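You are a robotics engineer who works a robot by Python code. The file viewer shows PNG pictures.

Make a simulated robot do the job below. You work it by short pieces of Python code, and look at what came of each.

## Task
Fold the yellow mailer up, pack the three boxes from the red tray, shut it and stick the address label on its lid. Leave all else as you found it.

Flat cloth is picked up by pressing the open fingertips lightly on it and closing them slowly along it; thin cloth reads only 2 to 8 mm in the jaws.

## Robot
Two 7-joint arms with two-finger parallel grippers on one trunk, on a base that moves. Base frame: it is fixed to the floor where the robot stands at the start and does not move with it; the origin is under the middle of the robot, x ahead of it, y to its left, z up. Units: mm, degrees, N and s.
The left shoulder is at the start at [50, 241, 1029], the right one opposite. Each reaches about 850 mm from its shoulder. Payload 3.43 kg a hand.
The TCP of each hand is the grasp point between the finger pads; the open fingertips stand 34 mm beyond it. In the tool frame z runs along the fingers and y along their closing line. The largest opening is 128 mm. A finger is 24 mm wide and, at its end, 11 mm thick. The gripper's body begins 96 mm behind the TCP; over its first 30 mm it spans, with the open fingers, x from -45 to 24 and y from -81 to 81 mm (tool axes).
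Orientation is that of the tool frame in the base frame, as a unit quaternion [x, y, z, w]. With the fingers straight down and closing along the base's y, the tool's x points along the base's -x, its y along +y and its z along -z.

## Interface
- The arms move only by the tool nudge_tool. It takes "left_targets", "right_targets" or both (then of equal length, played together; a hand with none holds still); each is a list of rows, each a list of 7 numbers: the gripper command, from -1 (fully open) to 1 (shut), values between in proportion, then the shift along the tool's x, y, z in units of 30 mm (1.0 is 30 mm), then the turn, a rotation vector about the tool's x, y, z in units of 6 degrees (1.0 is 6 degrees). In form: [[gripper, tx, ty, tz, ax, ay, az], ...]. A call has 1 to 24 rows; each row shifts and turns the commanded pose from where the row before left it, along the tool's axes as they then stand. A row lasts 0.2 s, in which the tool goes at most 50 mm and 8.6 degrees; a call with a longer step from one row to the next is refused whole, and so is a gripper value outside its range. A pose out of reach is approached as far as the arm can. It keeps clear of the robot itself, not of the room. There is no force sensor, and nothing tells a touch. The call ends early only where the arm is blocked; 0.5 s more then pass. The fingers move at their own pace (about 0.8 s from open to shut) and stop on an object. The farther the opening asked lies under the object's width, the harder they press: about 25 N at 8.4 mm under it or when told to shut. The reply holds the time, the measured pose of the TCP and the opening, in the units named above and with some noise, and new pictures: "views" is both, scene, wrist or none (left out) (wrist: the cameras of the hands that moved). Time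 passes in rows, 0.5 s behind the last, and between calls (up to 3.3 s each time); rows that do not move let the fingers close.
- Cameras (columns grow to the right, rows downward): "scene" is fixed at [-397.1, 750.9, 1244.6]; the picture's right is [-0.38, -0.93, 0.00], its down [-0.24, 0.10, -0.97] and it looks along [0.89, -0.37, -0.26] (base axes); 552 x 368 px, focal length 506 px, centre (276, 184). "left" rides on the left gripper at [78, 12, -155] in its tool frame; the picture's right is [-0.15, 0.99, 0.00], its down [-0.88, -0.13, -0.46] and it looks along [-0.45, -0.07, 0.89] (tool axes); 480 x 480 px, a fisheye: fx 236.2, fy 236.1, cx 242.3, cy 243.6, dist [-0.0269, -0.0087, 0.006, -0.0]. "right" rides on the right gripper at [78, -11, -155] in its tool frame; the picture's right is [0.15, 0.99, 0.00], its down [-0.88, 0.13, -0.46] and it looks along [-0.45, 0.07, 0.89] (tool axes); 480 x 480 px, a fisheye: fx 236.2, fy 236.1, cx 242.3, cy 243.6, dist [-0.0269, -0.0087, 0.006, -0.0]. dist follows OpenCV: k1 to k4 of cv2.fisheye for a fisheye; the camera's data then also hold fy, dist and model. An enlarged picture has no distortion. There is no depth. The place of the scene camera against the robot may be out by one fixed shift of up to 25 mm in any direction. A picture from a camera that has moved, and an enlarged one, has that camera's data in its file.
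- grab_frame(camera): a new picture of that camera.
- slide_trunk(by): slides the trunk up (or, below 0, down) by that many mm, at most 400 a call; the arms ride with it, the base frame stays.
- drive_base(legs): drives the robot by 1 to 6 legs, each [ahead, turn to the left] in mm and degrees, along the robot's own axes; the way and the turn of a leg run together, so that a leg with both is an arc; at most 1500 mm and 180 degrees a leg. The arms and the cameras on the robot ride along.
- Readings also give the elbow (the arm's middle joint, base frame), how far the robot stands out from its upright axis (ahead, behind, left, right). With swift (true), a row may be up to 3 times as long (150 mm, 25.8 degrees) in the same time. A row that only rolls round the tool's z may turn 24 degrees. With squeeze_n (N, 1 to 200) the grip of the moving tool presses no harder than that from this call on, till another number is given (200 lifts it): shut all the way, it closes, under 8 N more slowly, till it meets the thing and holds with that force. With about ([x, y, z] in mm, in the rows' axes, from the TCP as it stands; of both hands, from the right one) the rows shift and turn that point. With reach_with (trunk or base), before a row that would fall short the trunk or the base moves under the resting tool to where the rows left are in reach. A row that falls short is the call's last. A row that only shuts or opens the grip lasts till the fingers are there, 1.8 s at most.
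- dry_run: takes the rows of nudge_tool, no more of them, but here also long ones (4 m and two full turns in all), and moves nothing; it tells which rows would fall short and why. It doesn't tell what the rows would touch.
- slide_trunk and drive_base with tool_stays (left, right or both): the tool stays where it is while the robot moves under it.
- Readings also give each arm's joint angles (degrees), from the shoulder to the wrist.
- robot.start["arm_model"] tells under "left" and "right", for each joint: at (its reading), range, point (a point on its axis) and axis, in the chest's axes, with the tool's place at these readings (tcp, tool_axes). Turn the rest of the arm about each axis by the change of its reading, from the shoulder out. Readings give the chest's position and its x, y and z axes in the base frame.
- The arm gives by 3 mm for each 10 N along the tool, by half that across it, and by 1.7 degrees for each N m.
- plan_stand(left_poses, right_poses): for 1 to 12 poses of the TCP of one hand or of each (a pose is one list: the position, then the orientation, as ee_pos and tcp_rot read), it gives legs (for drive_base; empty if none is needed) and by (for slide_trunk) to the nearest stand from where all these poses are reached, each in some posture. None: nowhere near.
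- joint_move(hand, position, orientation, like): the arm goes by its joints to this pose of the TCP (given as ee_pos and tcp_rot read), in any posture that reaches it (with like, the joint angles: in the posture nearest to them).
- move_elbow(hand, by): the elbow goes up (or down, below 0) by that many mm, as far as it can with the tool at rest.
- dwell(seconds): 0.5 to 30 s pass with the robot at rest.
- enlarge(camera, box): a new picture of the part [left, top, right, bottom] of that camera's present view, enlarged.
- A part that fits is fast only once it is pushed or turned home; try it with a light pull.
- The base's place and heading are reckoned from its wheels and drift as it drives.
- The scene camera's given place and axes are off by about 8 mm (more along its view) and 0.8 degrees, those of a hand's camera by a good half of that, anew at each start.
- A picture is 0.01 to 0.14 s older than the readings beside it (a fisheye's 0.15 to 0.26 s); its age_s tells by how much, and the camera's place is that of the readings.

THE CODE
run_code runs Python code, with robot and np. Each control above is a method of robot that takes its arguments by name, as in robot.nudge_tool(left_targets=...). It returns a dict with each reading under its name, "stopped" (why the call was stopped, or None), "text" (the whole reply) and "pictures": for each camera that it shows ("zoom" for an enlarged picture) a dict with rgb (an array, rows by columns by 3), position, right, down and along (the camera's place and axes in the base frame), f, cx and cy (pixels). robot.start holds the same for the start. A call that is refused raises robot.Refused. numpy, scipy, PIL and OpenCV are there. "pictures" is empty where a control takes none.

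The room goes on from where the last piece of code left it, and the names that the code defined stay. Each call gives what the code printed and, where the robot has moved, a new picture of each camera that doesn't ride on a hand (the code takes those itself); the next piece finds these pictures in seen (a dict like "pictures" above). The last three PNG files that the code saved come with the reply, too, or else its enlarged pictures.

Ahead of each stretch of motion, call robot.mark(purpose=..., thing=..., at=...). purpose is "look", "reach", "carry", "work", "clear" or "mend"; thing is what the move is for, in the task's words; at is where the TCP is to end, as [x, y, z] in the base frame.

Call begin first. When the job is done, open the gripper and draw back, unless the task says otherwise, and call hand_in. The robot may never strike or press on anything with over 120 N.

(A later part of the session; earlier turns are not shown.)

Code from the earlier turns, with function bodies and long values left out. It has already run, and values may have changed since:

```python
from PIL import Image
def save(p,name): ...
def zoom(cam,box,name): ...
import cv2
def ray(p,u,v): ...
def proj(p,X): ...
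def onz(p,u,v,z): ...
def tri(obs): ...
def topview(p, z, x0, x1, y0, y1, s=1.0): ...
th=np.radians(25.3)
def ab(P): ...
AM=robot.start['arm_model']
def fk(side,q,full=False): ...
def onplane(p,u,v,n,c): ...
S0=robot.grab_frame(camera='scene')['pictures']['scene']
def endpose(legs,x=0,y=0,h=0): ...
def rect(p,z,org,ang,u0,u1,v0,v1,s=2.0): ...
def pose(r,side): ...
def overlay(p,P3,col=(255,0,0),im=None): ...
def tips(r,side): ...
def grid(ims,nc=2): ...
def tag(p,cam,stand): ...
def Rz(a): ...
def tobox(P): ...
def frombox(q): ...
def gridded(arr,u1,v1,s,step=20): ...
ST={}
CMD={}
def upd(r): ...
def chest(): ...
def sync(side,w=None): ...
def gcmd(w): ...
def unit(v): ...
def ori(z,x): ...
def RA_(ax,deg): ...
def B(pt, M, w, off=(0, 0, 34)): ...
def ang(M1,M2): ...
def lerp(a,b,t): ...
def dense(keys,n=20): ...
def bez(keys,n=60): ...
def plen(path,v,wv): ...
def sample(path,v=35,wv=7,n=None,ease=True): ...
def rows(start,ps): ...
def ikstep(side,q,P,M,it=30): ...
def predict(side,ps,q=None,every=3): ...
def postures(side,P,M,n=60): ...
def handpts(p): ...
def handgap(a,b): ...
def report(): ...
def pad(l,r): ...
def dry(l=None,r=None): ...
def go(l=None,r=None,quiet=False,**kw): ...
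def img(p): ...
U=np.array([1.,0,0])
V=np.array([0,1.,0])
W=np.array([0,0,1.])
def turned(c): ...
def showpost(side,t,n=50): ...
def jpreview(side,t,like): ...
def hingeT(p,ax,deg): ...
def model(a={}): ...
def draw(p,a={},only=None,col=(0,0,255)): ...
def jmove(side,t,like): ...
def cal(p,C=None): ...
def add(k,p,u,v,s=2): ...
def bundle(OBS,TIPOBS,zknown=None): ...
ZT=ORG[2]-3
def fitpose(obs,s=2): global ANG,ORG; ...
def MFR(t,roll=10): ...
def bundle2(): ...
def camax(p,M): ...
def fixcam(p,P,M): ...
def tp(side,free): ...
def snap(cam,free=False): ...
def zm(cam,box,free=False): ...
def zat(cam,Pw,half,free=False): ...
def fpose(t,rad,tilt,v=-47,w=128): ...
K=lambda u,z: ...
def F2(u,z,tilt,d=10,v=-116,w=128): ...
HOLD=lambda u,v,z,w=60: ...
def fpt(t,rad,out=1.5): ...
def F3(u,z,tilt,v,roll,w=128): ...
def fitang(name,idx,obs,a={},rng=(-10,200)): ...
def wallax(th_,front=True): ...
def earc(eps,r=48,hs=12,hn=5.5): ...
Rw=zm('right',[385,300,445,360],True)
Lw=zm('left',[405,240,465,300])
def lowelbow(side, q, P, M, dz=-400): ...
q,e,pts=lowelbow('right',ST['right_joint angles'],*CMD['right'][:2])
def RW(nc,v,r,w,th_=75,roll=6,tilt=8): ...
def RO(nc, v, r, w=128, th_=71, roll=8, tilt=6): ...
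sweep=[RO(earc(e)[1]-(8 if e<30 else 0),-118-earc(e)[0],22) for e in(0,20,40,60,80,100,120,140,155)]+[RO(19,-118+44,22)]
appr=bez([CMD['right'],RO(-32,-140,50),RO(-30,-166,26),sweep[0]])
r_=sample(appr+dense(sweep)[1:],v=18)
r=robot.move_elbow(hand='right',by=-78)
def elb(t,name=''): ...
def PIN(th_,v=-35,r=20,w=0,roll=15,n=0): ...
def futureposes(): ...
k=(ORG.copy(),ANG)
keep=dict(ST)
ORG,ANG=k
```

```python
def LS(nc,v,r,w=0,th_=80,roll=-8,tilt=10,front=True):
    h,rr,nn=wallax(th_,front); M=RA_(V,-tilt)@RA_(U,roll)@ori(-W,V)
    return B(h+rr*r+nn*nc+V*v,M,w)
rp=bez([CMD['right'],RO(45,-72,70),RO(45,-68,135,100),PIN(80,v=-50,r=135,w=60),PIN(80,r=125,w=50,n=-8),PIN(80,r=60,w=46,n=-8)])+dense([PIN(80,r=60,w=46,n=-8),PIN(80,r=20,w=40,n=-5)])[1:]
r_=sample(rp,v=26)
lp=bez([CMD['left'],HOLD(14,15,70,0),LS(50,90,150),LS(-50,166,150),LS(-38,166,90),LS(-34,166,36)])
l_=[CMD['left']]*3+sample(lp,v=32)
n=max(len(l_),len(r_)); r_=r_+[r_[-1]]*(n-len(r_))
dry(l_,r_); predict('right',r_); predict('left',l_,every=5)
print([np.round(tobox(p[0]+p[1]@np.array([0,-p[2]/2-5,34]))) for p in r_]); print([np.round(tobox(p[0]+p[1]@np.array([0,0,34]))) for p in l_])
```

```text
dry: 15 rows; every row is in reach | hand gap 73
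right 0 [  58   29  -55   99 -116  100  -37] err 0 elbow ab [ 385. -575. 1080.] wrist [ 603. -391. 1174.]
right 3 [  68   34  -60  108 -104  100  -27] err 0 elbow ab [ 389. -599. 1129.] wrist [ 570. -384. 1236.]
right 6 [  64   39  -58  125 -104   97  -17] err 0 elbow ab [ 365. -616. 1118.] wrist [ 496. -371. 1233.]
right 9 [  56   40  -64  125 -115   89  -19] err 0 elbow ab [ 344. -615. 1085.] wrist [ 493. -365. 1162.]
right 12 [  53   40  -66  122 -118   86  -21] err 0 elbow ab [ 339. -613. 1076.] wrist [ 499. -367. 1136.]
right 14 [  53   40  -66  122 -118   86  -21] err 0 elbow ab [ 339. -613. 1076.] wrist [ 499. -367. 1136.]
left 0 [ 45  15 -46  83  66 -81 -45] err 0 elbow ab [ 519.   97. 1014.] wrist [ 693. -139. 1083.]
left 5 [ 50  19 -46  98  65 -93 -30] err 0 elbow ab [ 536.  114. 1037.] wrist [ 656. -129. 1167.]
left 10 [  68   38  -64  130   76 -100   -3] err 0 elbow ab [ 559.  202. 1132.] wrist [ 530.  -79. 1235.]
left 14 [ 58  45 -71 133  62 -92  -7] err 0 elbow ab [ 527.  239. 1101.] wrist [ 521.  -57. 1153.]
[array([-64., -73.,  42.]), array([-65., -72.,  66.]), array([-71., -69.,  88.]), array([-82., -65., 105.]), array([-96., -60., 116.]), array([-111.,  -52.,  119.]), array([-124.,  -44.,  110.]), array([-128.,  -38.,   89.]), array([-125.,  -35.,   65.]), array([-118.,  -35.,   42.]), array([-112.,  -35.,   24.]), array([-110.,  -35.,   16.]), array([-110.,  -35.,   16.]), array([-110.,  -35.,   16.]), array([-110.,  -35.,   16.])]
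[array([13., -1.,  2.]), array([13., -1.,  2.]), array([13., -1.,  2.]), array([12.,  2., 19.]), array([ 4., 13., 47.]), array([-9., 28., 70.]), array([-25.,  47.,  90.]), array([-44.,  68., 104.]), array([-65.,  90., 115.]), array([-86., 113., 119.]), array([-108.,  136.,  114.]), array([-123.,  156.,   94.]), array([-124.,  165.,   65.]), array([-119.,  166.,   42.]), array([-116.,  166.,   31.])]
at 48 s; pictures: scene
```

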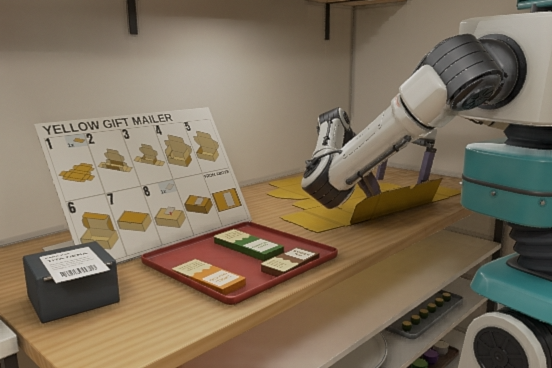

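```python
robot.mark(purpose='reach',thing='front wall and front left ear of the yellow mailer',at=list(map(float,PIN(80)[0])))
r_[-3:]=[PIN(80,w=20,n=-3),PIN(80,w=0,n=-1),PIN(80,w=0)]
go(l_+[l_[-1]],r_+[r_[-1]])
Ra=snap('right'); draw(Ra,{'F':80,'eFR':80},['F','eFR','eFL','base']).resize((960,960),Image.BICUBIC).save('a.png')
La=snap('left'); draw(La,{'F':80,'eFR':80},['F','eFR','eFL','base']).resize((960,960),Image.BICUBIC).save('b.png')
Sa=zat('scene',frombox((0,-30,40)),50); draw(Sa,{'F':80,'eFR':80},['F','eFL','eFR']).resize((1104,736),Image.BICUBIC).save('c.png')
```

```text
left tcp box [-122.15  172.22   64.87] off [-0.06  1.48  0.66] rot off [-0.04  0.25  0.03] w 0.0 q [ 58  45 -71 133  62 -92  -7] elbow ab [ 526.  238. 1101.]
right tcp box [-85.86 -43.45  54.87] off [-0.18  0.35  1.33] rot off [ 0.16 -0.23  0.19] w 2.5 q [  52   39  -64  121 -119   86  -22] elbow ab [ 340. -609. 1071.]
t 51.1 chest [228.0, -49.5, 1218.2]
at 51 s; pictures: scene, a.png, b.png, c.png
```

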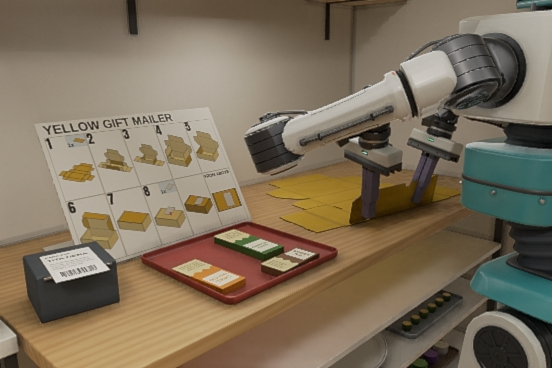

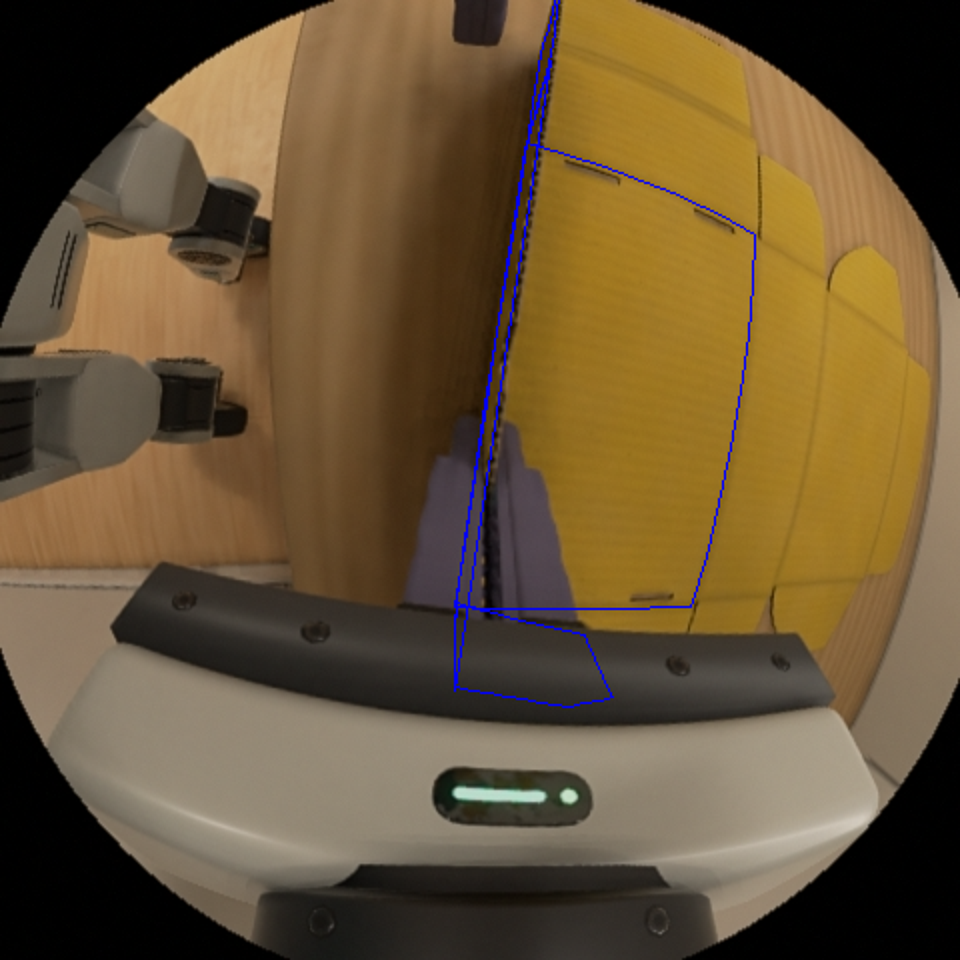

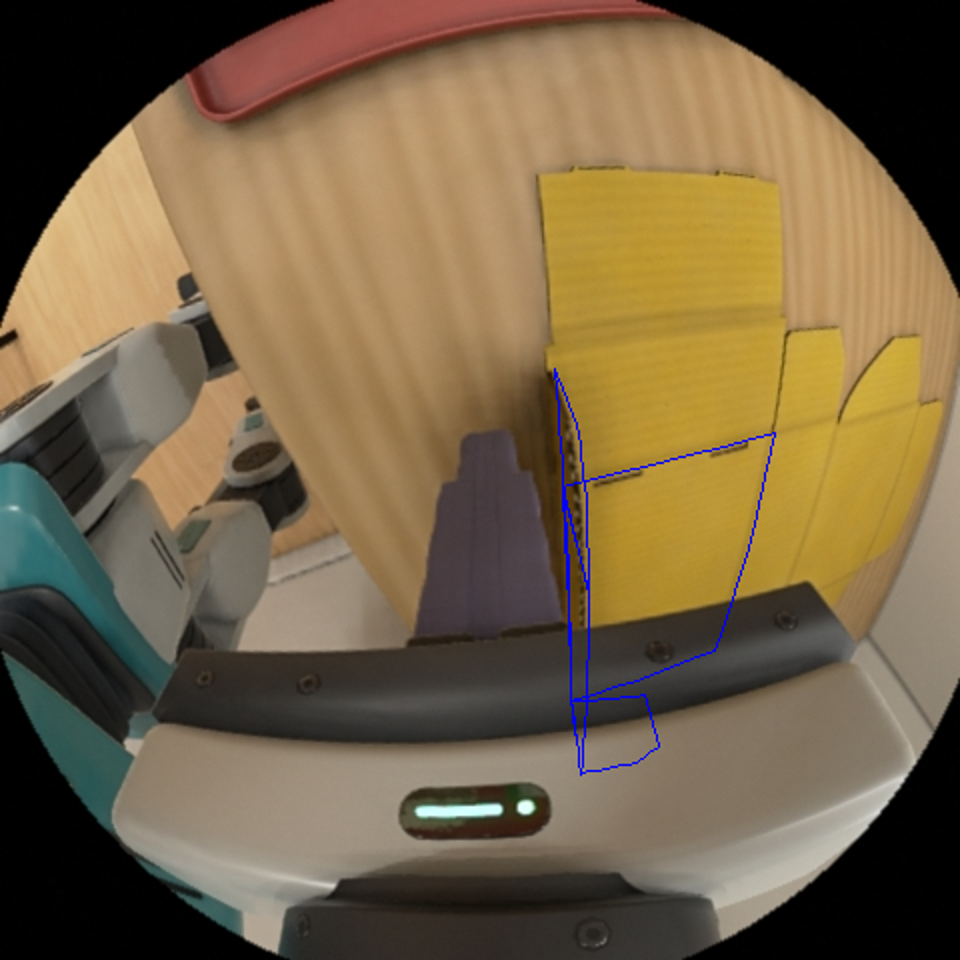

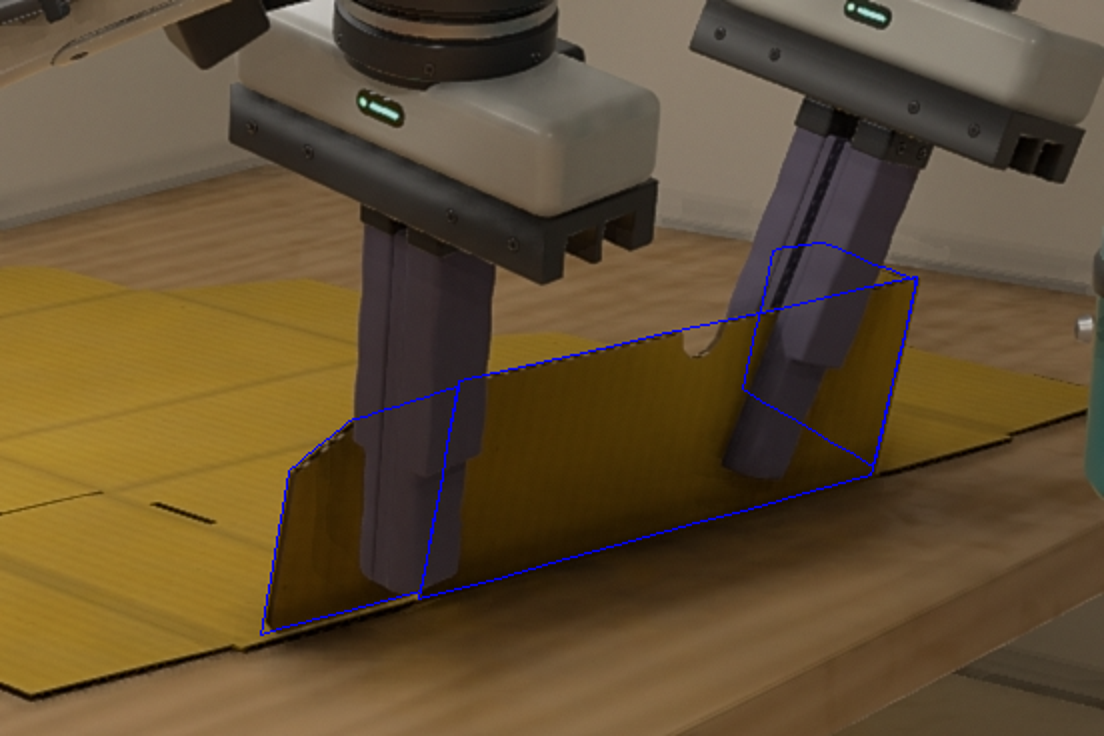

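```python
sw=[CMD['left']]+[LS(earc(e,47,12,11)[1],118+earc(e,47,12,11)[0],36) for e in(0,20,40,60,80,100,120,140,155)]+[LS(26.5,118-43,36)]
l_=sample(dense(sw),v=20); dry(l=l_)
robot.mark(purpose='work',thing='front left ear of the yellow mailer',at=list(map(float,l_[-1][0])))
go(l=l_)
Ra=snap('right'); draw(Ra,{'F':80,'eFR':80,'eFL':165},['F','eFR','eFL','base']).resize((960,960),Image.BICUBIC).save('a.png')
La=snap('left'); draw(La,{'F':80,'eFR':80,'eFL':165},['F','eFR','eFL','base']).resize((960,960),Image.BICUBIC).save('b.png')
Sa=zat('scene',frombox((0,-30,40)),50); draw(Sa,{'F':80,'eFR':80,'eFL':165},['eFL','eFR']).resize((1104,736),Image.BICUBIC).save('c.png')
```

```text
dry: 10 rows; every row is in reach | hand gap 43
left tcp box [-62.81  79.72  75.47] off [-0.31 -0.01  0.75] rot off [ 0.07 -0.1  -0.  ] w 0.0 q [ 64  25 -72 113  61 -95  -8] elbow ab [ 566.  133. 1096.]
right tcp box [-86.1  -43.18  53.67] off [-0.42  0.62  0.13] rot off [ 0.02 -0.2   0.02] w 2.5 q [  52   40  -64  121 -119   86  -22] elbow ab [ 340. -609. 1071.]
t 53.5 chest [228.1, -49.6, 1218.2]
at 54 s; pictures: scene, a.png, b.png, c.png
```

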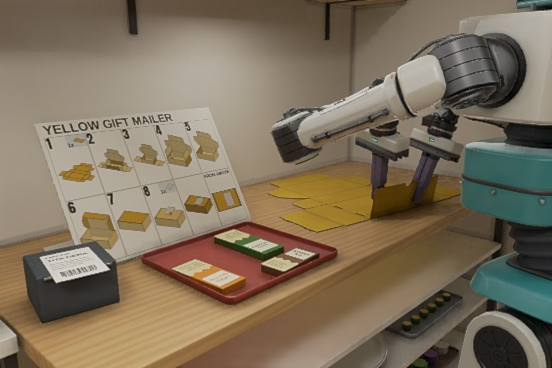

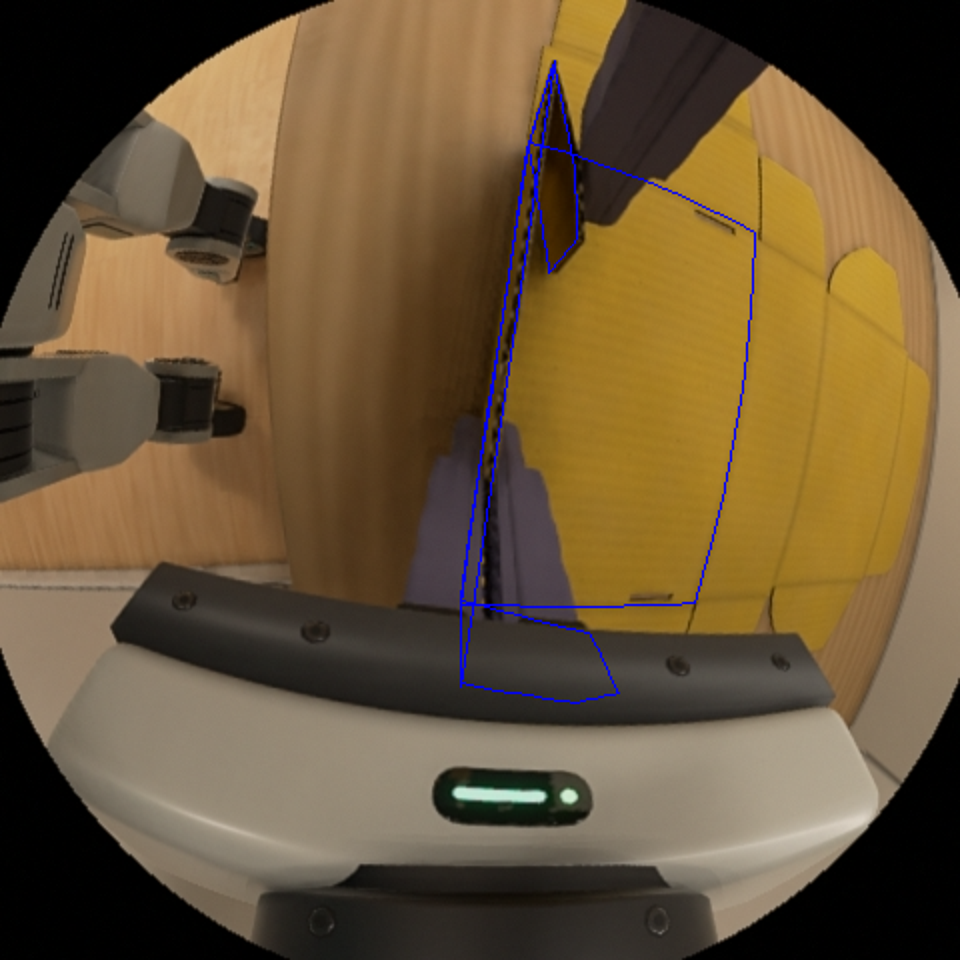

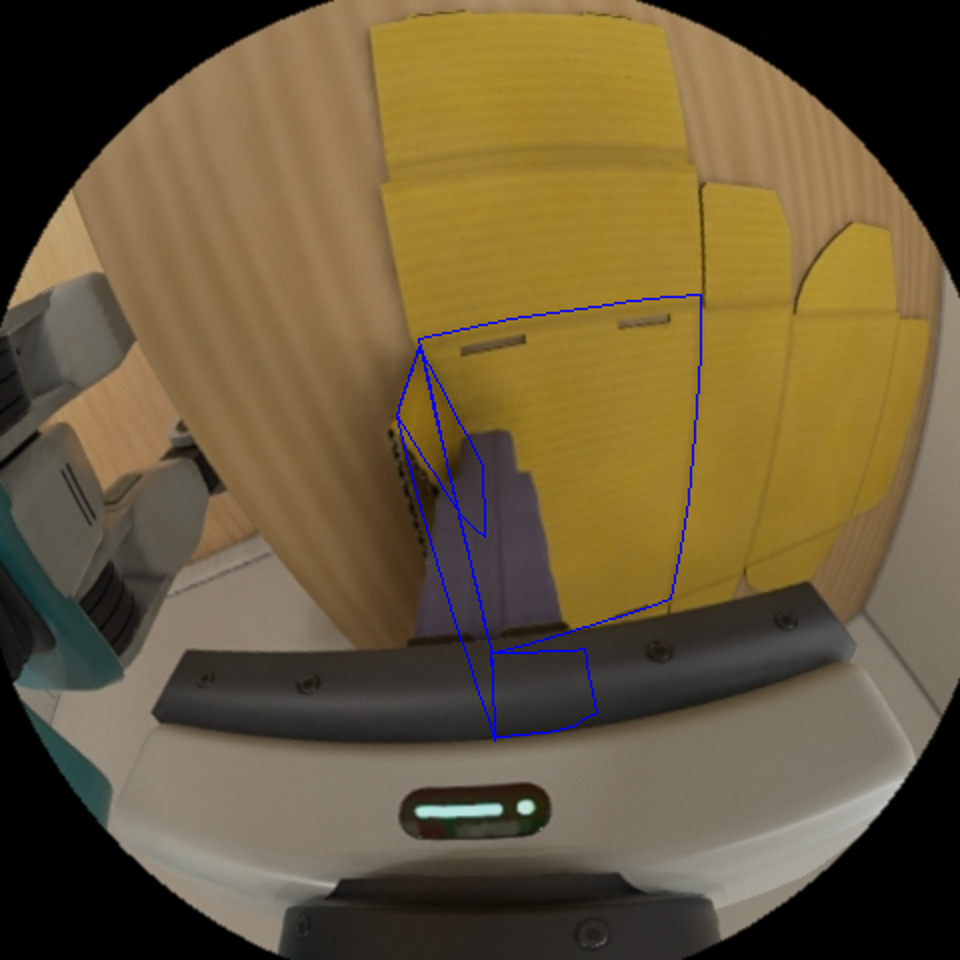

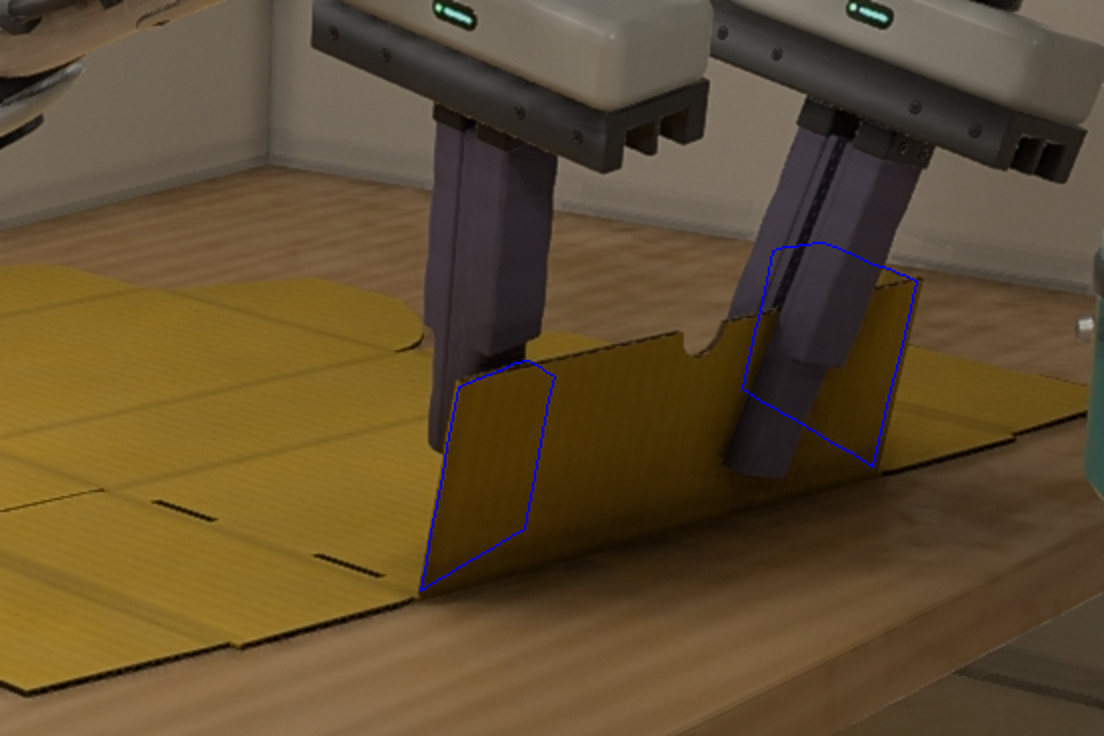

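```python
OLD=(ORG.copy(),ANG)
def fromab(a,b,z=862.): return np.array([a*np.cos(th)-b*np.sin(th),a*np.sin(th)+b*np.cos(th),z])
NEW=(fromab(608,-278),30.)
ORG,ANG=NEW
def FK_(u,z,rollang,w=128,slope=7,v=95,yaw=0):
    # left hand as a fork from the left; the tip edge of the lower (rear) pad is at (u,v,z)
    M=Rz(yaw)@RA_(U,slope)@RA_(-V,rollang)@ori(-V,U)
    if M[2,2]>0: M=Rz(yaw)@RA_(U,-slope)@RA_(-V,rollang)@ori(-V,U)
    return B((u,v,z),M,w,(0,-w/2,34))
f0=FK_(138,13,0); f1=FK_(78,60,80,70,12); f2=FK_(30,50,90,50,20)
for f in(f0,f1,f2):
    print(np.round(Rz(-ANG)@f[1],2).T.tolist()); showpost('left',f,30)
ORG,ANG=OLD
```

```text
[[1.0, 0.0, 0.0], [-0.0, -0.12, 0.99], [-0.0, -0.99, -0.12]]
   [  20    7    9   79   86  -85 -169] [418.  97. 937.]
   [  24   -4   24   79   71  -97 -172] [421.  37. 942.]
   [  21   26  -15   79  109  -66 -172] [432. 184. 963.]
   [ 35  44 -50  79 145 -48 172] [ 473.  250. 1035.]
   [  67   49 -103   79 -164  -44  140] [ 528.  256. 1131.]
   [  24   -4   25   79 -110   97    8] [421.  36. 942.]
   [ 20  20  -7  79 -79  72  10] [425. 157. 950.]
   [ 25  35 -29  79 -57  57   3] [447. 219. 990.]
   [ 39  46 -57  79 -28  46 -12] [ 480.  255. 1048.]
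   [  91   38 -145   79   56   57  -62] [ 572.  204. 1205.]
[[0.17, -0.2, 0.96], [-0.98, -0.04, 0.17], [-0.0, -0.98, -0.21]]
   [  3  15   1 103  88 -75 120] [336. 153. 920.]
   [  65   60 -105  103 -164  -28   53] [ 493.  301. 1142.]
   [   4    2   12  103 -102   88  -62] [330.  87. 911.]
   [  3  25  -7 103 -84  65 -61] [348. 199. 937.]
   [ 12  46 -31 103 -61  43 -69] [ 395.  278. 1003.]
   [  42   60  -74  103  -17   28 -101] [ 459.  308. 1094.]
   [  56   61  -92  103    3   27 -116] [ 480.  306. 1123.]
   [  91   51 -139  103   52   37 -154] [ 538.  264. 1205.]
[[0.0, -0.34, 0.94], [-1.0, -0.0, 0.0], [-0.0, -0.94, -0.34]]
   [ -3  20  -4 113  81 -71 118] [316. 183. 926.]
   [  73   62 -114  113 -163  -15   42] [ 494.  306. 1164.]
   [  -1   -3   12  113 -113   94  -68] [299.  67. 908.]
   [ -2  25  -7 113 -96  66 -61] [324. 206. 936.]
   [  6  46 -28 113 -81  43 -62] [ 374.  285. 1000.]
   [ 15  55 -42 113 -71  33 -66] [ 403.  307. 1038.]
   [ 46  63 -81 113 -36  18 -92] [ 457.  319. 1111.]
   [  80   60 -122  113   31   17 -150] [ 504.  300. 1178.]
   [  94   53 -142  113   58   25 -172] [ 532.  273. 1217.]
at 54 s; pictures: none, as the robot has not moved
```

```python
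from matplotlib.path import Path as MPath
```

```text
Traceback (most recent call last):
  File "code63", line 2, in <module>
    from matplotlib.path import Path as MPath
ModuleNotFoundError: No module named 'matplotlib'
at 54 s; pictures: none, as the robot has not moved
```

```python
def cloud(a={},only=None,skip=(),step=6):
    out={}
    for k,poly in model(a).items():
        if k.startswith('slot') or k in skip or (only and k not in only): continue
        o=poly[0]; e1=unit(poly[1]-o); nrm=unit(np.cross(poly[1]-o,poly[2]-o)); e2=np.cross(nrm,e1)
        P2=np.stack([(poly-o)@e1,(poly-o)@e2],1).astype(np.float32)
        g=[(x,y) for x in np.arange(P2[:,0].min(),P2[:,0].max(),step) for y in np.arange(P2[:,1].min(),P2[:,1].max(),step) if cv2.pointPolygonTest(P2,(float(x),float(y)),False)>=0]
        pts=[o+x*e1+y*e2 for x,y in g]
        for i in range(len(poly)): pts+=list(np.linspace(poly[i],poly[(i+1)%len(poly)],max(2,int(np.linalg.norm(poly[i]-poly[(i+1)%len(poly)])/3))))
        out[k]=np.array(pts)
    return out
def handboxes(w):
    L=[]
    for sg,n in((-1,'f-'),(1,'f+')):
        L+=[(n,(0,sg*(w/2+5.5),13),(12,5.5,21)),(n+'thick',(0,sg*(w/2+9),-52),(12,9,44))]
    return L+[('rail',(0,0,-106),(22,82,10)),('housing',(0,0,-138),(27,80,22)),('motor',(-33,0,-135),(12,24,39)),('cam',(78,0,-158),(18,30,15)),('arm',(50,0,-165),(28,20,8)),('wrist',(0,0,-220),(44,44,60))]
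def boxdist(p,X):
    P,M,w=p; Y=(X-P)@M; best=(1e9,None)
    for n,c,h in handboxes(w):
        d=np.abs(Y-c)-h; dd=(np.linalg.norm(np.maximum(d,0),axis=1)+np.minimum(d.max(1),0)).min()
        if dd<best[0]: best=(dd,n)
    return best
def clear(p,a={},T=None,skip=(),lim=15):
    out=[]
    for k,X in cloud(a,skip=skip).items():
        if T is not None: X=T(X)
        X=X@Rz(ANG).T+[ORG[0],ORG[1],ZT]; d,n=boxdist(p,X)
        if d<lim: out.append('%s/%s %.0f'%(k,n,d))
    return out
def envpts():
    tray=[fromab(a,b,ZT+20) for a in np.arange(503,770,8) for b in np.arange(80,368,8)]
    sheet=[fromab(788+70*t,b,ZT+268*t) for t in np.linspace(0,1,30) for b in np.arange(55,470,8)]
    return {'tray':np.array(tray),'sheet':np.array(sheet)}
ENV=envpts()
def env(p,lim=25):
    out=[]; H=handpts(p); A=np.array([ab(h) for h in H]); m=A[:,0]>455
    if m.any() and A[m,2].min()-ZT<lim: out.append('table %.0f'%(A[m,2].min()-ZT))
    if A[:,1].min()+717<lim+15: out.append('wall %.0f'%(A[:,1].min()+717))
    for k,X in ENV.items():
        d,n=boxdist(p,X)
        if d<lim: out.append('%s/%s %.0f'%(k,n,d))
    return out
def FORK(th_,w,psi,slope,r=60,v=95,n=-1.5):
    h,rr,nn=wallax(th_,False)
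    M=RA_(-V,th_)@RA_(-W,psi)@RA_(U,-slope)@ori(-V,-U)
    return B(h+rr*r+nn*n+V*v,M,w,(0,w/2,34))
def rigid(p,Rw,pivot,shift): return (Rw@(p[0]-pivot)+pivot+shift,Rw@p[1],p[2])
ORG,ANG=OLD; up1=LS(45,80,70); up2=LS(50,110,150); rnow=PIN(80)
ORG,ANG=NEW
print(np.round(Rz(-ANG)@FORK(0,128,0,14)[1],2).T.tolist(),np.round(Rz(-ANG)@FORK(90,128,30,0)[1],2).T.tolist())
piv=frombox((-76.5,0,1.5)); tilted=rigid(PIN(66),RA_(Rz(ANG)@U,6),piv,np.array([0,0,45.]))
pre=FORK(0,128,0,14,v=225,n=26)
lp=bez([CMD['left'],up1,up2,lerp(up2,FORK(0,128,0,14,v=260,n=230),.7),FORK(0,128,0,14,v=265,n=110),pre])
l_=sample(lp,v=35,wv=7.5)
rp=bez([rnow,(rnow[0]+[0,0,35],lerp(rnow,tilted,.4)[1],0),tilted])
r_=[rnow]*5+sample(rp,n=len(l_)-7)
dry(l_,r_); predict('left',l_,every=4); predict('right',r_,every=5)
Tt=lambda X:((X-[-76.5,0,1.5])@(RA_(U,6)@RA_(V,3)).T+[-76.5,0,46.5])
for i,p in enumerate(l_): print(i,np.round(tobox(p[0]+p[1]@np.array([0,p[2]/2,34]))),env(p),clear(p,{'F':70,'eFL':82,'eFR':82},Tt) if i>7 else '')
ORG,ANG=OLD
```

```text
[[-1.0, -0.0, 0.0], [-0.0, -0.24, -0.97], [-0.0, -0.97, 0.24]] [[-0.0, 0.5, -0.87], [1.0, 0.0, -0.0], [-0.0, -0.87, -0.5]]
dry: 22 rows; every row is in reach | hand gap 45
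left 0 [ 65  25 -70 113  64 -97  -8] err 0 elbow ab [ 570.  138. 1104.] wrist [ 570. -153. 1181.]
left 4 [ 62  40 -51 109  89 -93 -12] err 0 elbow ab [ 547.  215. 1115.] wrist [ 655.  -38. 1237.]
left 8 [ 52  49 -39  98 110 -88 -16] err 0 elbow ab [ 508.  265. 1101.] wrist [ 716.   75. 1207.]
left 12 [ 39  54 -31  87 129 -85 -18] err 0 elbow ab [ 472.  290. 1081.] wrist [ 742.  169. 1132.]
left 16 [ 26  53 -24  76 146 -82 -18] err 0 elbow ab [ 439.  295. 1051.] wrist [ 732.  231. 1030.]
left 20 [ 19  42 -23  59 156 -84 -21] err 0 elbow ab [ 423.  259. 1002.] wrist [703. 239. 895.]
left 21 [ 20  41 -24  57 155 -84 -22] err 0 elbow ab [425. 251. 998.] wrist [703. 234. 883.]
right 0 [  52   39  -64  121 -119   87  -22] err 0 elbow ab [ 341. -611. 1071.] wrist [ 504. -367. 1137.]
right 5 [  52   40  -64  122 -118   87  -22] err 0 elbow ab [ 340. -612. 1072.] wrist [ 502. -369. 1140.]
right 10 [  52   45  -61  128 -117   83  -27] err 0 elbow ab [ 320. -630. 1081.] wrist [ 480. -386. 1154.]
right 15 [  48   52  -59  134 -117   76  -33] err 0 elbow ab [ 285. -652. 1091.] wrist [ 449. -408. 1154.]
right 19 [  45   58  -58  137 -117   70  -38] err 0 elbow ab [ 257. -666. 1101.] wrist [ 429. -424. 1150.]
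0 [ 6. 79. 59.] [] 
1 [15. 90. 88.] [] 
2 [ 24. 103. 109.] [] 
3 [ 32. 115. 123.] [] 
4 [ 40. 125. 133.] [] 
5 [ 49. 136. 141.] [] 
6 [ 56. 146. 146.] [] 
7 [ 64. 156. 150.] [] 
8 [ 72. 166. 152.] [] []
9 [ 79. 176. 153.] [] []
10 [ 86. 185. 153.] [] []
11 [ 93. 194. 151.] [] []
12 [ 99. 203. 148.] [] []
13 [105. 211. 143.] [] []
14 [111. 218. 137.] [] []
15 [116. 225. 129.] [] []
16 [121. 231. 119.] [] []
17 [126. 236. 107.] [] []
18 [130. 238.  90.] ['tray/housing 17'] []
19 [135. 236.  63.] ['table 1', 'tray/housing -13'] []
20 [136. 230.  38.] ['table -26', 'tray/wrist -31'] []
21 [136. 225.  28.] ['table -37', 'tray/wrist -39'] []
at 54 s; pictures: scene
```

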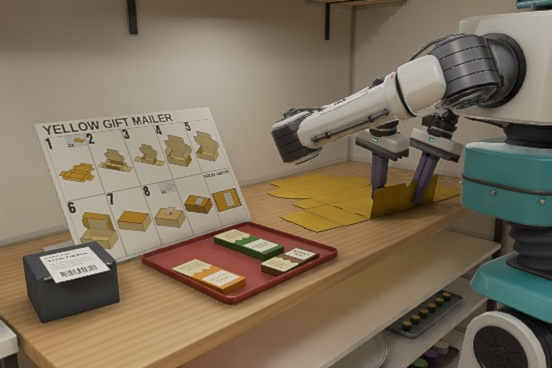

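```python
def FORK(th_,w,psi,slope,r=60,v=95,n=-1.5):
    h,rr,nn=wallax(th_,False)
    M=RA_(-V,th_)@RA_(-W,psi)@RA_(U,slope)@ori(-V,-U)
    return B(h+rr*r+nn*n+V*v,M,w,(0,w/2,34))
ORG,ANG=NEW
tilted=rigid(PIN(70),RA_(Rz(ANG)@U,6),piv,np.array([0,0,45.]))
pre=FORK(0,128,0,14,v=222,n=28)
lp=bez([CMD['left'],up1,up2,lerp(up2,FORK(0,128,0,14,v=250,n=150),.6),FORK(0,128,0,14,v=255,n=80),pre])
l_=sample(lp,v=35,wv=7.5)
rp=bez([rnow,(rnow[0]+[0,0,35],lerp(rnow,tilted,.4)[1],0),tilted])
r_=[rnow]*5+sample(rp,n=len(l_)-7)
q,e,pts=lowelbow('right',ST['right_joint angles'],rnow[0],rnow[1]); print(q,ab(pts[3]))
dry(l_,r_); predict('left',l_,every=4); predict('right',r_,q,every=3)
for i,p in enumerate(l_): print(i,np.round(tobox(p[0]+p[1]@np.array([0,p[2]/2,34]))),env(p),clear(p,{'F':70,'eFL':82,'eFR':82},Tt) if i>7 else '')
print('fold')
for t,w,psi,sl in[(0,128,0,14),(15,128,2,12),(30,120,8,9),(50,90,18,5),(70,60,26,2),(90,35,32,0),(110,18,35,0),(125,14,35,0),(138,14,35,0)]:
    p=FORK(t,w,psi,sl,n=(15 if t==0 else -1.5)); print(t,env(p,15),clear(p,{'F':90 if t<100 else 60,'eFL':82,'eFR':82,'B':t},skip=('B','eBL')),round(handgap(p,PIN(90 if t<100 else 60))))
ORG,ANG=OLD
```

```text
[  38.32   31.44  -47.57  121.33 -126.46   98.68  -29.61] [ 323.58 -573.22 1013.01]
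dry: 20 rows; every row is in reach | hand gap 45
left 0 [ 65  25 -70 113  63 -97  -8] err 0 elbow ab [ 570.  137. 1104.] wrist [ 569. -153. 1181.]
left 4 [ 64  38 -53 110  84 -95  -5] err 0 elbow ab [ 553.  204. 1116.] wrist [ 643.  -55. 1239.]
left 8 [ 55  48 -42 103  99 -88  -1] err 0 elbow ab [ 517.  257. 1104.] wrist [ 696.   44. 1218.]
left 12 [ 42  55 -33  95 114 -79   2] err 0 elbow ab [ 476.  292. 1090.] wrist [ 720.  132. 1162.]
left 16 [ 27  57 -26  89 128 -68   4] err 0 elbow ab [ 437.  310. 1070.] wrist [ 715.  196. 1081.]
left 19 [ 21  53 -26  84 132 -63   4] err 0 elbow ab [ 423.  300. 1044.] wrist [ 706.  200. 1016.]
right 0 [  38   31  -48  121 -126   99  -30] err 0 elbow ab [ 324. -573. 1013.] wrist [ 504. -367. 1137.]
right 3 [  38   31  -48  121 -126   99  -30] err 0 elbow ab [ 324. -573. 1013.] wrist [ 504. -367. 1137.]
right 6 [  39   32  -46  123 -125   98  -31] err 0 elbow ab [ 322. -578. 1016.] wrist [ 500. -372. 1145.]
right 9 [  38   35  -44  126 -123   96  -35] err 0 elbow ab [ 313. -589. 1021.] wrist [ 487. -385. 1156.]
right 12 [  36   39  -42  129 -120   93  -39] err 0 elbow ab [ 296. -603. 1024.] wrist [ 472. -400. 1159.]
right 15 [  32   44  -39  133 -118   89  -43] err 0 elbow ab [ 271. -618. 1030.] wrist [ 454. -417. 1158.]
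right 17 [  31   46  -38  134 -117   87  -45] err 0 elbow ab [ 261. -624. 1032.] wrist [ 447. -424. 1157.]
0 [ 6. 79. 59.] [] 
1 [16. 90. 88.] [] 
2 [ 26. 102. 108.] [] 
3 [ 36. 113. 119.] [] 
4 [ 46. 124. 127.] [] 
5 [ 55. 134. 132.] [] 
6 [ 64. 145. 134.] [] 
7 [ 73. 155. 135.] [] 
8 [ 82. 165. 134.] [] []
9 [ 90. 175. 132.] [] []
10 [ 97. 184. 128.] [] []
11 [104. 194. 123.] [] []
12 [111. 202. 117.] [] []
13 [116. 210. 110.] [] []
14 [122. 218. 101.] [] []
15 [126. 224.  90.] [] []
16 [130. 229.  77.] [] []
17 [134. 231.  61.] [] []
18 [136. 227.  40.] [] []
19 [136. 222.  30.] ['table 19', 'tray/f+thick 21'] []
fold
0 ['table 6'] ['Lid/f+ 7', 'DL/f+ 11'] 160
15 ['table 2'] ['Lid/f+ 5', 'DL/f+ 8'] 139
30 ['table 15'] ['Lid/f+ 4', 'DL/f+ 6'] 132
50 [] ['Lid/f+ 0', 'DL/f+ 1'] 139
70 [] ['Lid/f+ 1', 'DL/f+thick -1'] 150
90 [] ['Lid/f+ 1', 'DL/f+ 1'] 154
110 [] ['Lid/f+ 1', 'DL/motor -2'] 156
125 [] ['Lid/f+ 1', 'DL/motor -2'] 148
138 ['table 13'] ['base/f- 15', 'Lid/f+ 1', 'eFL/f-thick 2', 'DL/motor -2', 'IL/rail 13'] 142
at 54 s; pictures: scene
```

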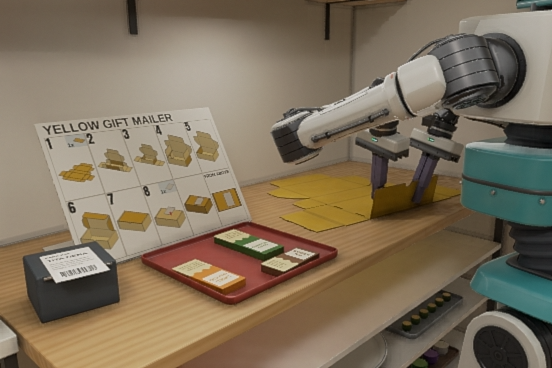

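```python
robot.mark(purpose='reach',thing='back wall of the yellow mailer',at=list(map(float,pre[0])))
r=robot.move_elbow(hand='right',by=-55); upd(r)
print(ab(ST['right_elbow']))
ORG,ANG=NEW
go(l_,r_)
La=snap('left',True); img(La).resize((960,960),Image.BICUBIC).save('a.png')
Ra=snap('right'); img(Ra).resize((960,960),Image.BICUBIC).save('b.png')
Sa=zat('scene',frombox((60,60,40)),70); img(Sa).resize((1104,736),Image.BICUBIC).save('c.png')
```

```text
[ 324.38 -576.41 1018.7 ]
left tcp box [136.72 239.19  99.07] off [ 0.22 -0.32 -0.76] rot off [-0.07 -0.11 -0.04] w 127.1 q [ 22  54 -27  84 133 -62   3] elbow ab [ 421.  300. 1050.]
right tcp box [-94.41 -48.95  90.77] off [ 0.16 -0.2  -0.54] rot off [-0.01  0.08 -0.07] w 2.5 q [  33   47  -40  134 -116   86  -44] elbow ab [ 262. -631. 1043.]
t 59.5 chest [228.3, -49.4, 1217.8]
at 60 s; pictures: scene, a.png, b.png, c.png
```

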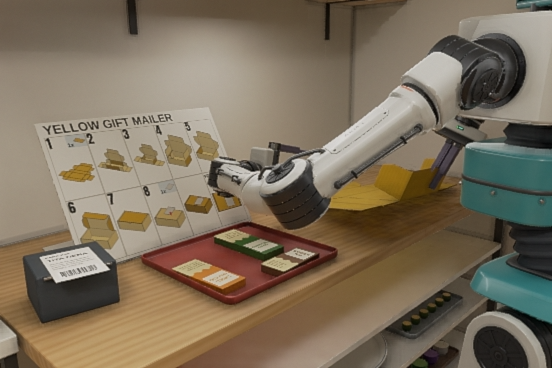

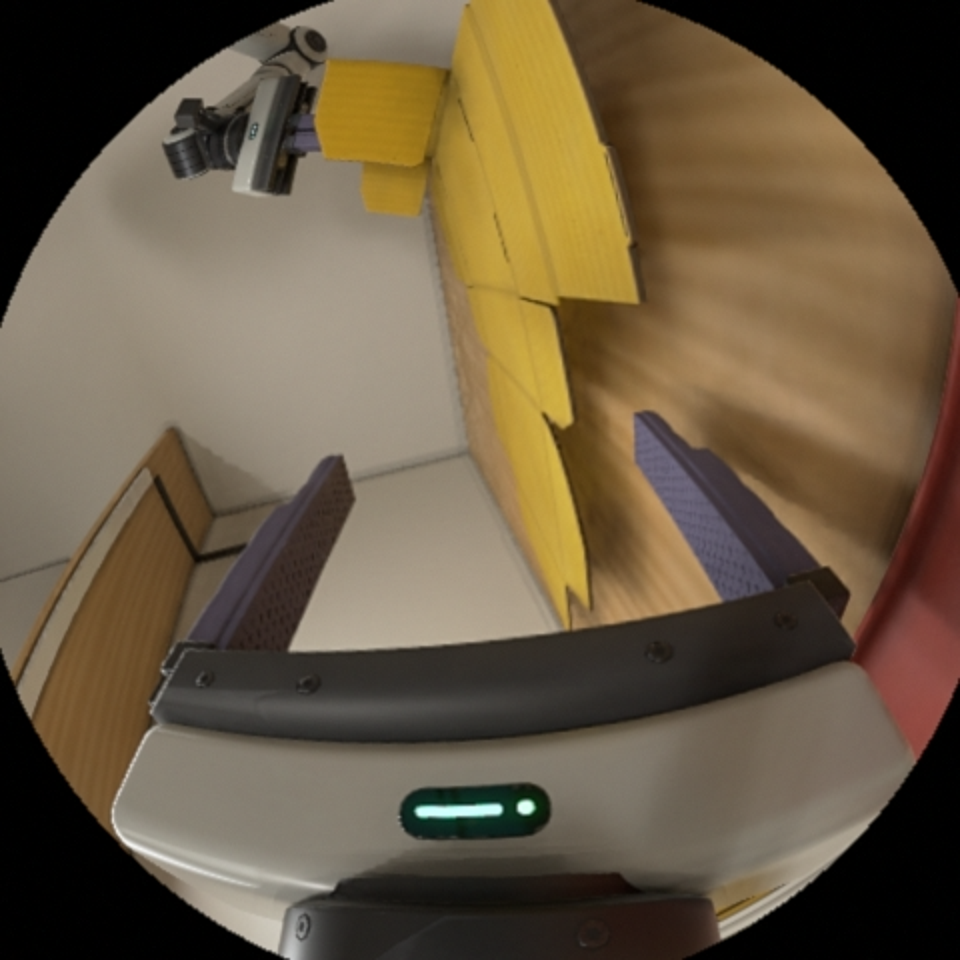

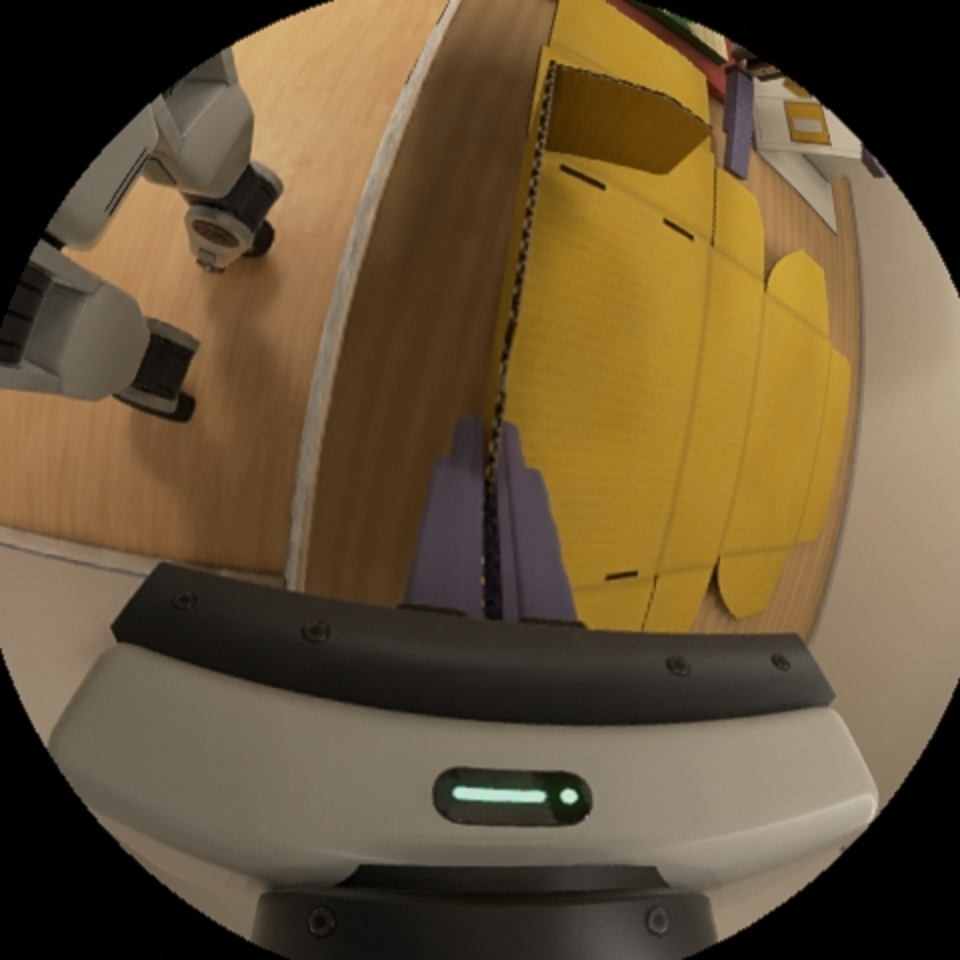

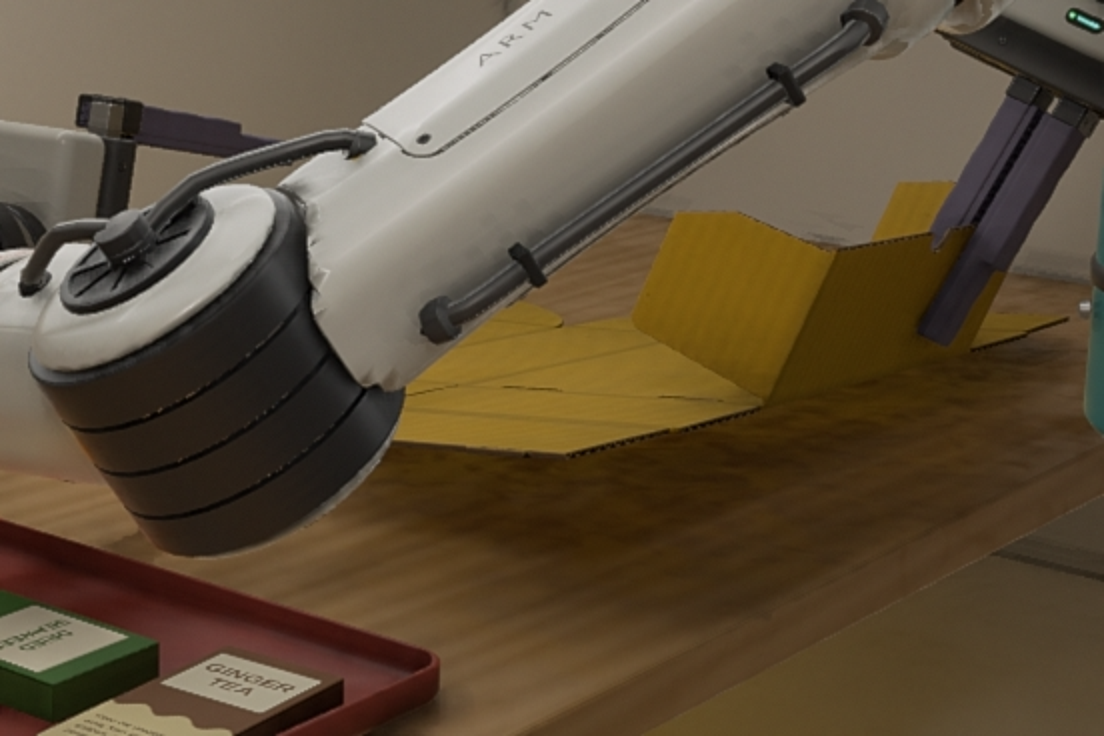

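```python
for n,a_,b_ in [('ear tip',(573,421),(752,194)),('ear front',(553,307),(722,168)),('dust b',(591,607),(805,250)),('V root',(541,413),(766,292)),('L2',(502,238),(678,229)),('IL back',(639,302),(705,68))]:
    X,e=tri([(La,a_[0]/2,a_[1]/2),(Ra,b_[0]/2,b_[1]/2)]); print(n,tobox(X),e)
def tri2(*o): X,e=tri([(p,u/2,v/2) for p,u,v in o]); return tobox(X),e
ea=tri2((Sa,677,212),(Ra,711,128),(La,322,156)); eb=tri2((Sa,835,251),(Ra,553,62),(La,326,61)); print(ea,eb,np.degrees(np.arctan2(ea[0][1]-eb[0][1],ea[0][0]-eb[0][0])))
```

```text
ear tip [132.45 194.92  46.25] [1.4, 1.4]
ear front [ 80.4  190.79  51.68] [2.7, 2.7]
dust b [248.81 195.37  36.81] [7.0, 7.0]
V root [155.09 113.6   36.37] [0.3, 0.3]
L2 [ 39.59 116.95  46.17] [0.7, 0.7]
IL back [ 67.69 290.6   64.97] [1.0, 1.0]
(array([-30.73, 114.13, 140.07]), [0.5, 0.6, 0.9]) (array([-103.5 ,  109.9 ,  131.34]), [0.3, 1.1, 1.2]) 3.3273790501714857
at 60 s; pictures: none, as the robot has not moved
```

```python
FOLD=[(17,128,2,13),(30,122,7,10),(50,92,16,5),(70,62,24,2),(90,36,30,0),(110,18,32,0),(125,13,32,0),(138,12,32,0)]
def FB(t):
    A=np.array(FOLD,float); w,psi,sl=[np.interp(t,A[:,0],A[:,i]) for i in(1,2,3)]
    return FORK(t,w,psi,sl,r=58,v=100)
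ins=[CMD['left'],FORK(0,128,0,14,v=170,n=22,r=59),FORK(0,128,0,14,v=102,n=17,r=57)]
l1=sample(dense(ins),v=30)
flat=PIN(91); flat=(flat[0]+[0,0,-1.],flat[1],0)
l2=sample(dense([l1[-1],FB(19),FB(30),FB(40),FB(50)]),v=12,wv=6)
r2_=sample(bez([CMD['right'],lerp(CMD['right'],flat,.7),flat]),n=6)
l_=l1+[l1[-1]]*2+l2; r_=[CMD['right']]*len(l1)+r2_
dry(l_,r_); predict('left',l_,every=5); predict('right',r_,every=4); print([env(p,10) for p in l_])
robot.mark(purpose='work',thing='back wall of the yellow mailer',at=list(map(float,FB(138)[0])))
go(l_,r_)
A_={'F':91,'eFL':84,'eFR':82,'B':50}
La=snap('left'); draw(La,A_).resize((960,960),Image.BICUBIC).save('a.png')
Ra=snap('right'); draw(Ra,A_).resize((960,960),Image.BICUBIC).save('b.png')
Sa=zat('scene',frombox((60,30,80)),80); draw(Sa,A_).resize((1104,736),Image.BICUBIC).save('c.png')
```

```text
dry: 19 rows; every row is in reach | hand gap 132
left 0 [ 22  52 -28  85 132 -61   4] err 0 elbow ab [ 428.  296. 1043.] wrist [ 707.  186. 1014.]
left 5 [ 30  42 -37  85 121 -51  12] err 0 elbow ab [ 461.  245. 1019.] wrist [ 712.   80. 1005.]
left 10 [ 25  42 -35  90 120 -48  -1] err 0 elbow ab [ 444.  251. 1010.] wrist [691.  79. 999.]
left 15 [ 22  41 -30  92 118 -54 -28] err 0 elbow ab [ 433.  251. 1001.] wrist [683.  85. 998.]
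left 18 [ 23  41 -30  92 116 -58 -36] err 0 elbow ab [ 436.  250. 1004.] wrist [ 687.   84. 1005.]
right 0 [  33   47  -40  134 -116   86  -44] err 0 elbow ab [ 262. -630. 1040.] wrist [ 447. -424. 1157.]
right 4 [  33   47  -40  134 -116   86  -44] err 0 elbow ab [ 262. -630. 1040.] wrist [ 447. -424. 1157.]
right 8 [  40   39  -46  123 -112   96  -44] err 0 elbow ab [ 309. -606. 1036.] wrist [ 500. -405. 1152.]
right 11 [  47   34  -53  113 -108  100  -43] err 0 elbow ab [ 344. -591. 1047.] wrist [ 545. -388. 1140.]
[[], [], [], ['table 10'], ['table 8'], ['table 8'], ['table 8'], ['table 8'], ['table 7'], ['table 5'], ['table 5'], ['table 5'], ['table 9'], [], [], [], [], [], []]
left tcp box [ 84.47 130.68  81.17] off [ 1.62  1.97 -1.47] rot off [ 0.1  -0.18  0.5 ] w 93.0 q [ 22  41 -30  92 115 -58 -36] elbow ab [ 436.  248. 1001.]
right tcp box [-75.18 -42.85  55.37] off [0.39 0.95 2.03] rot off [ 0.57 -1.27 -0.26] w 2.8 q [  46   35  -52  114 -109   99  -43] elbow ab [ 336. -595. 1047.]
t 63.7 chest [228.2, -49.3, 1217.8]
at 64 s; pictures: scene, a.png, b.png, c.png
```

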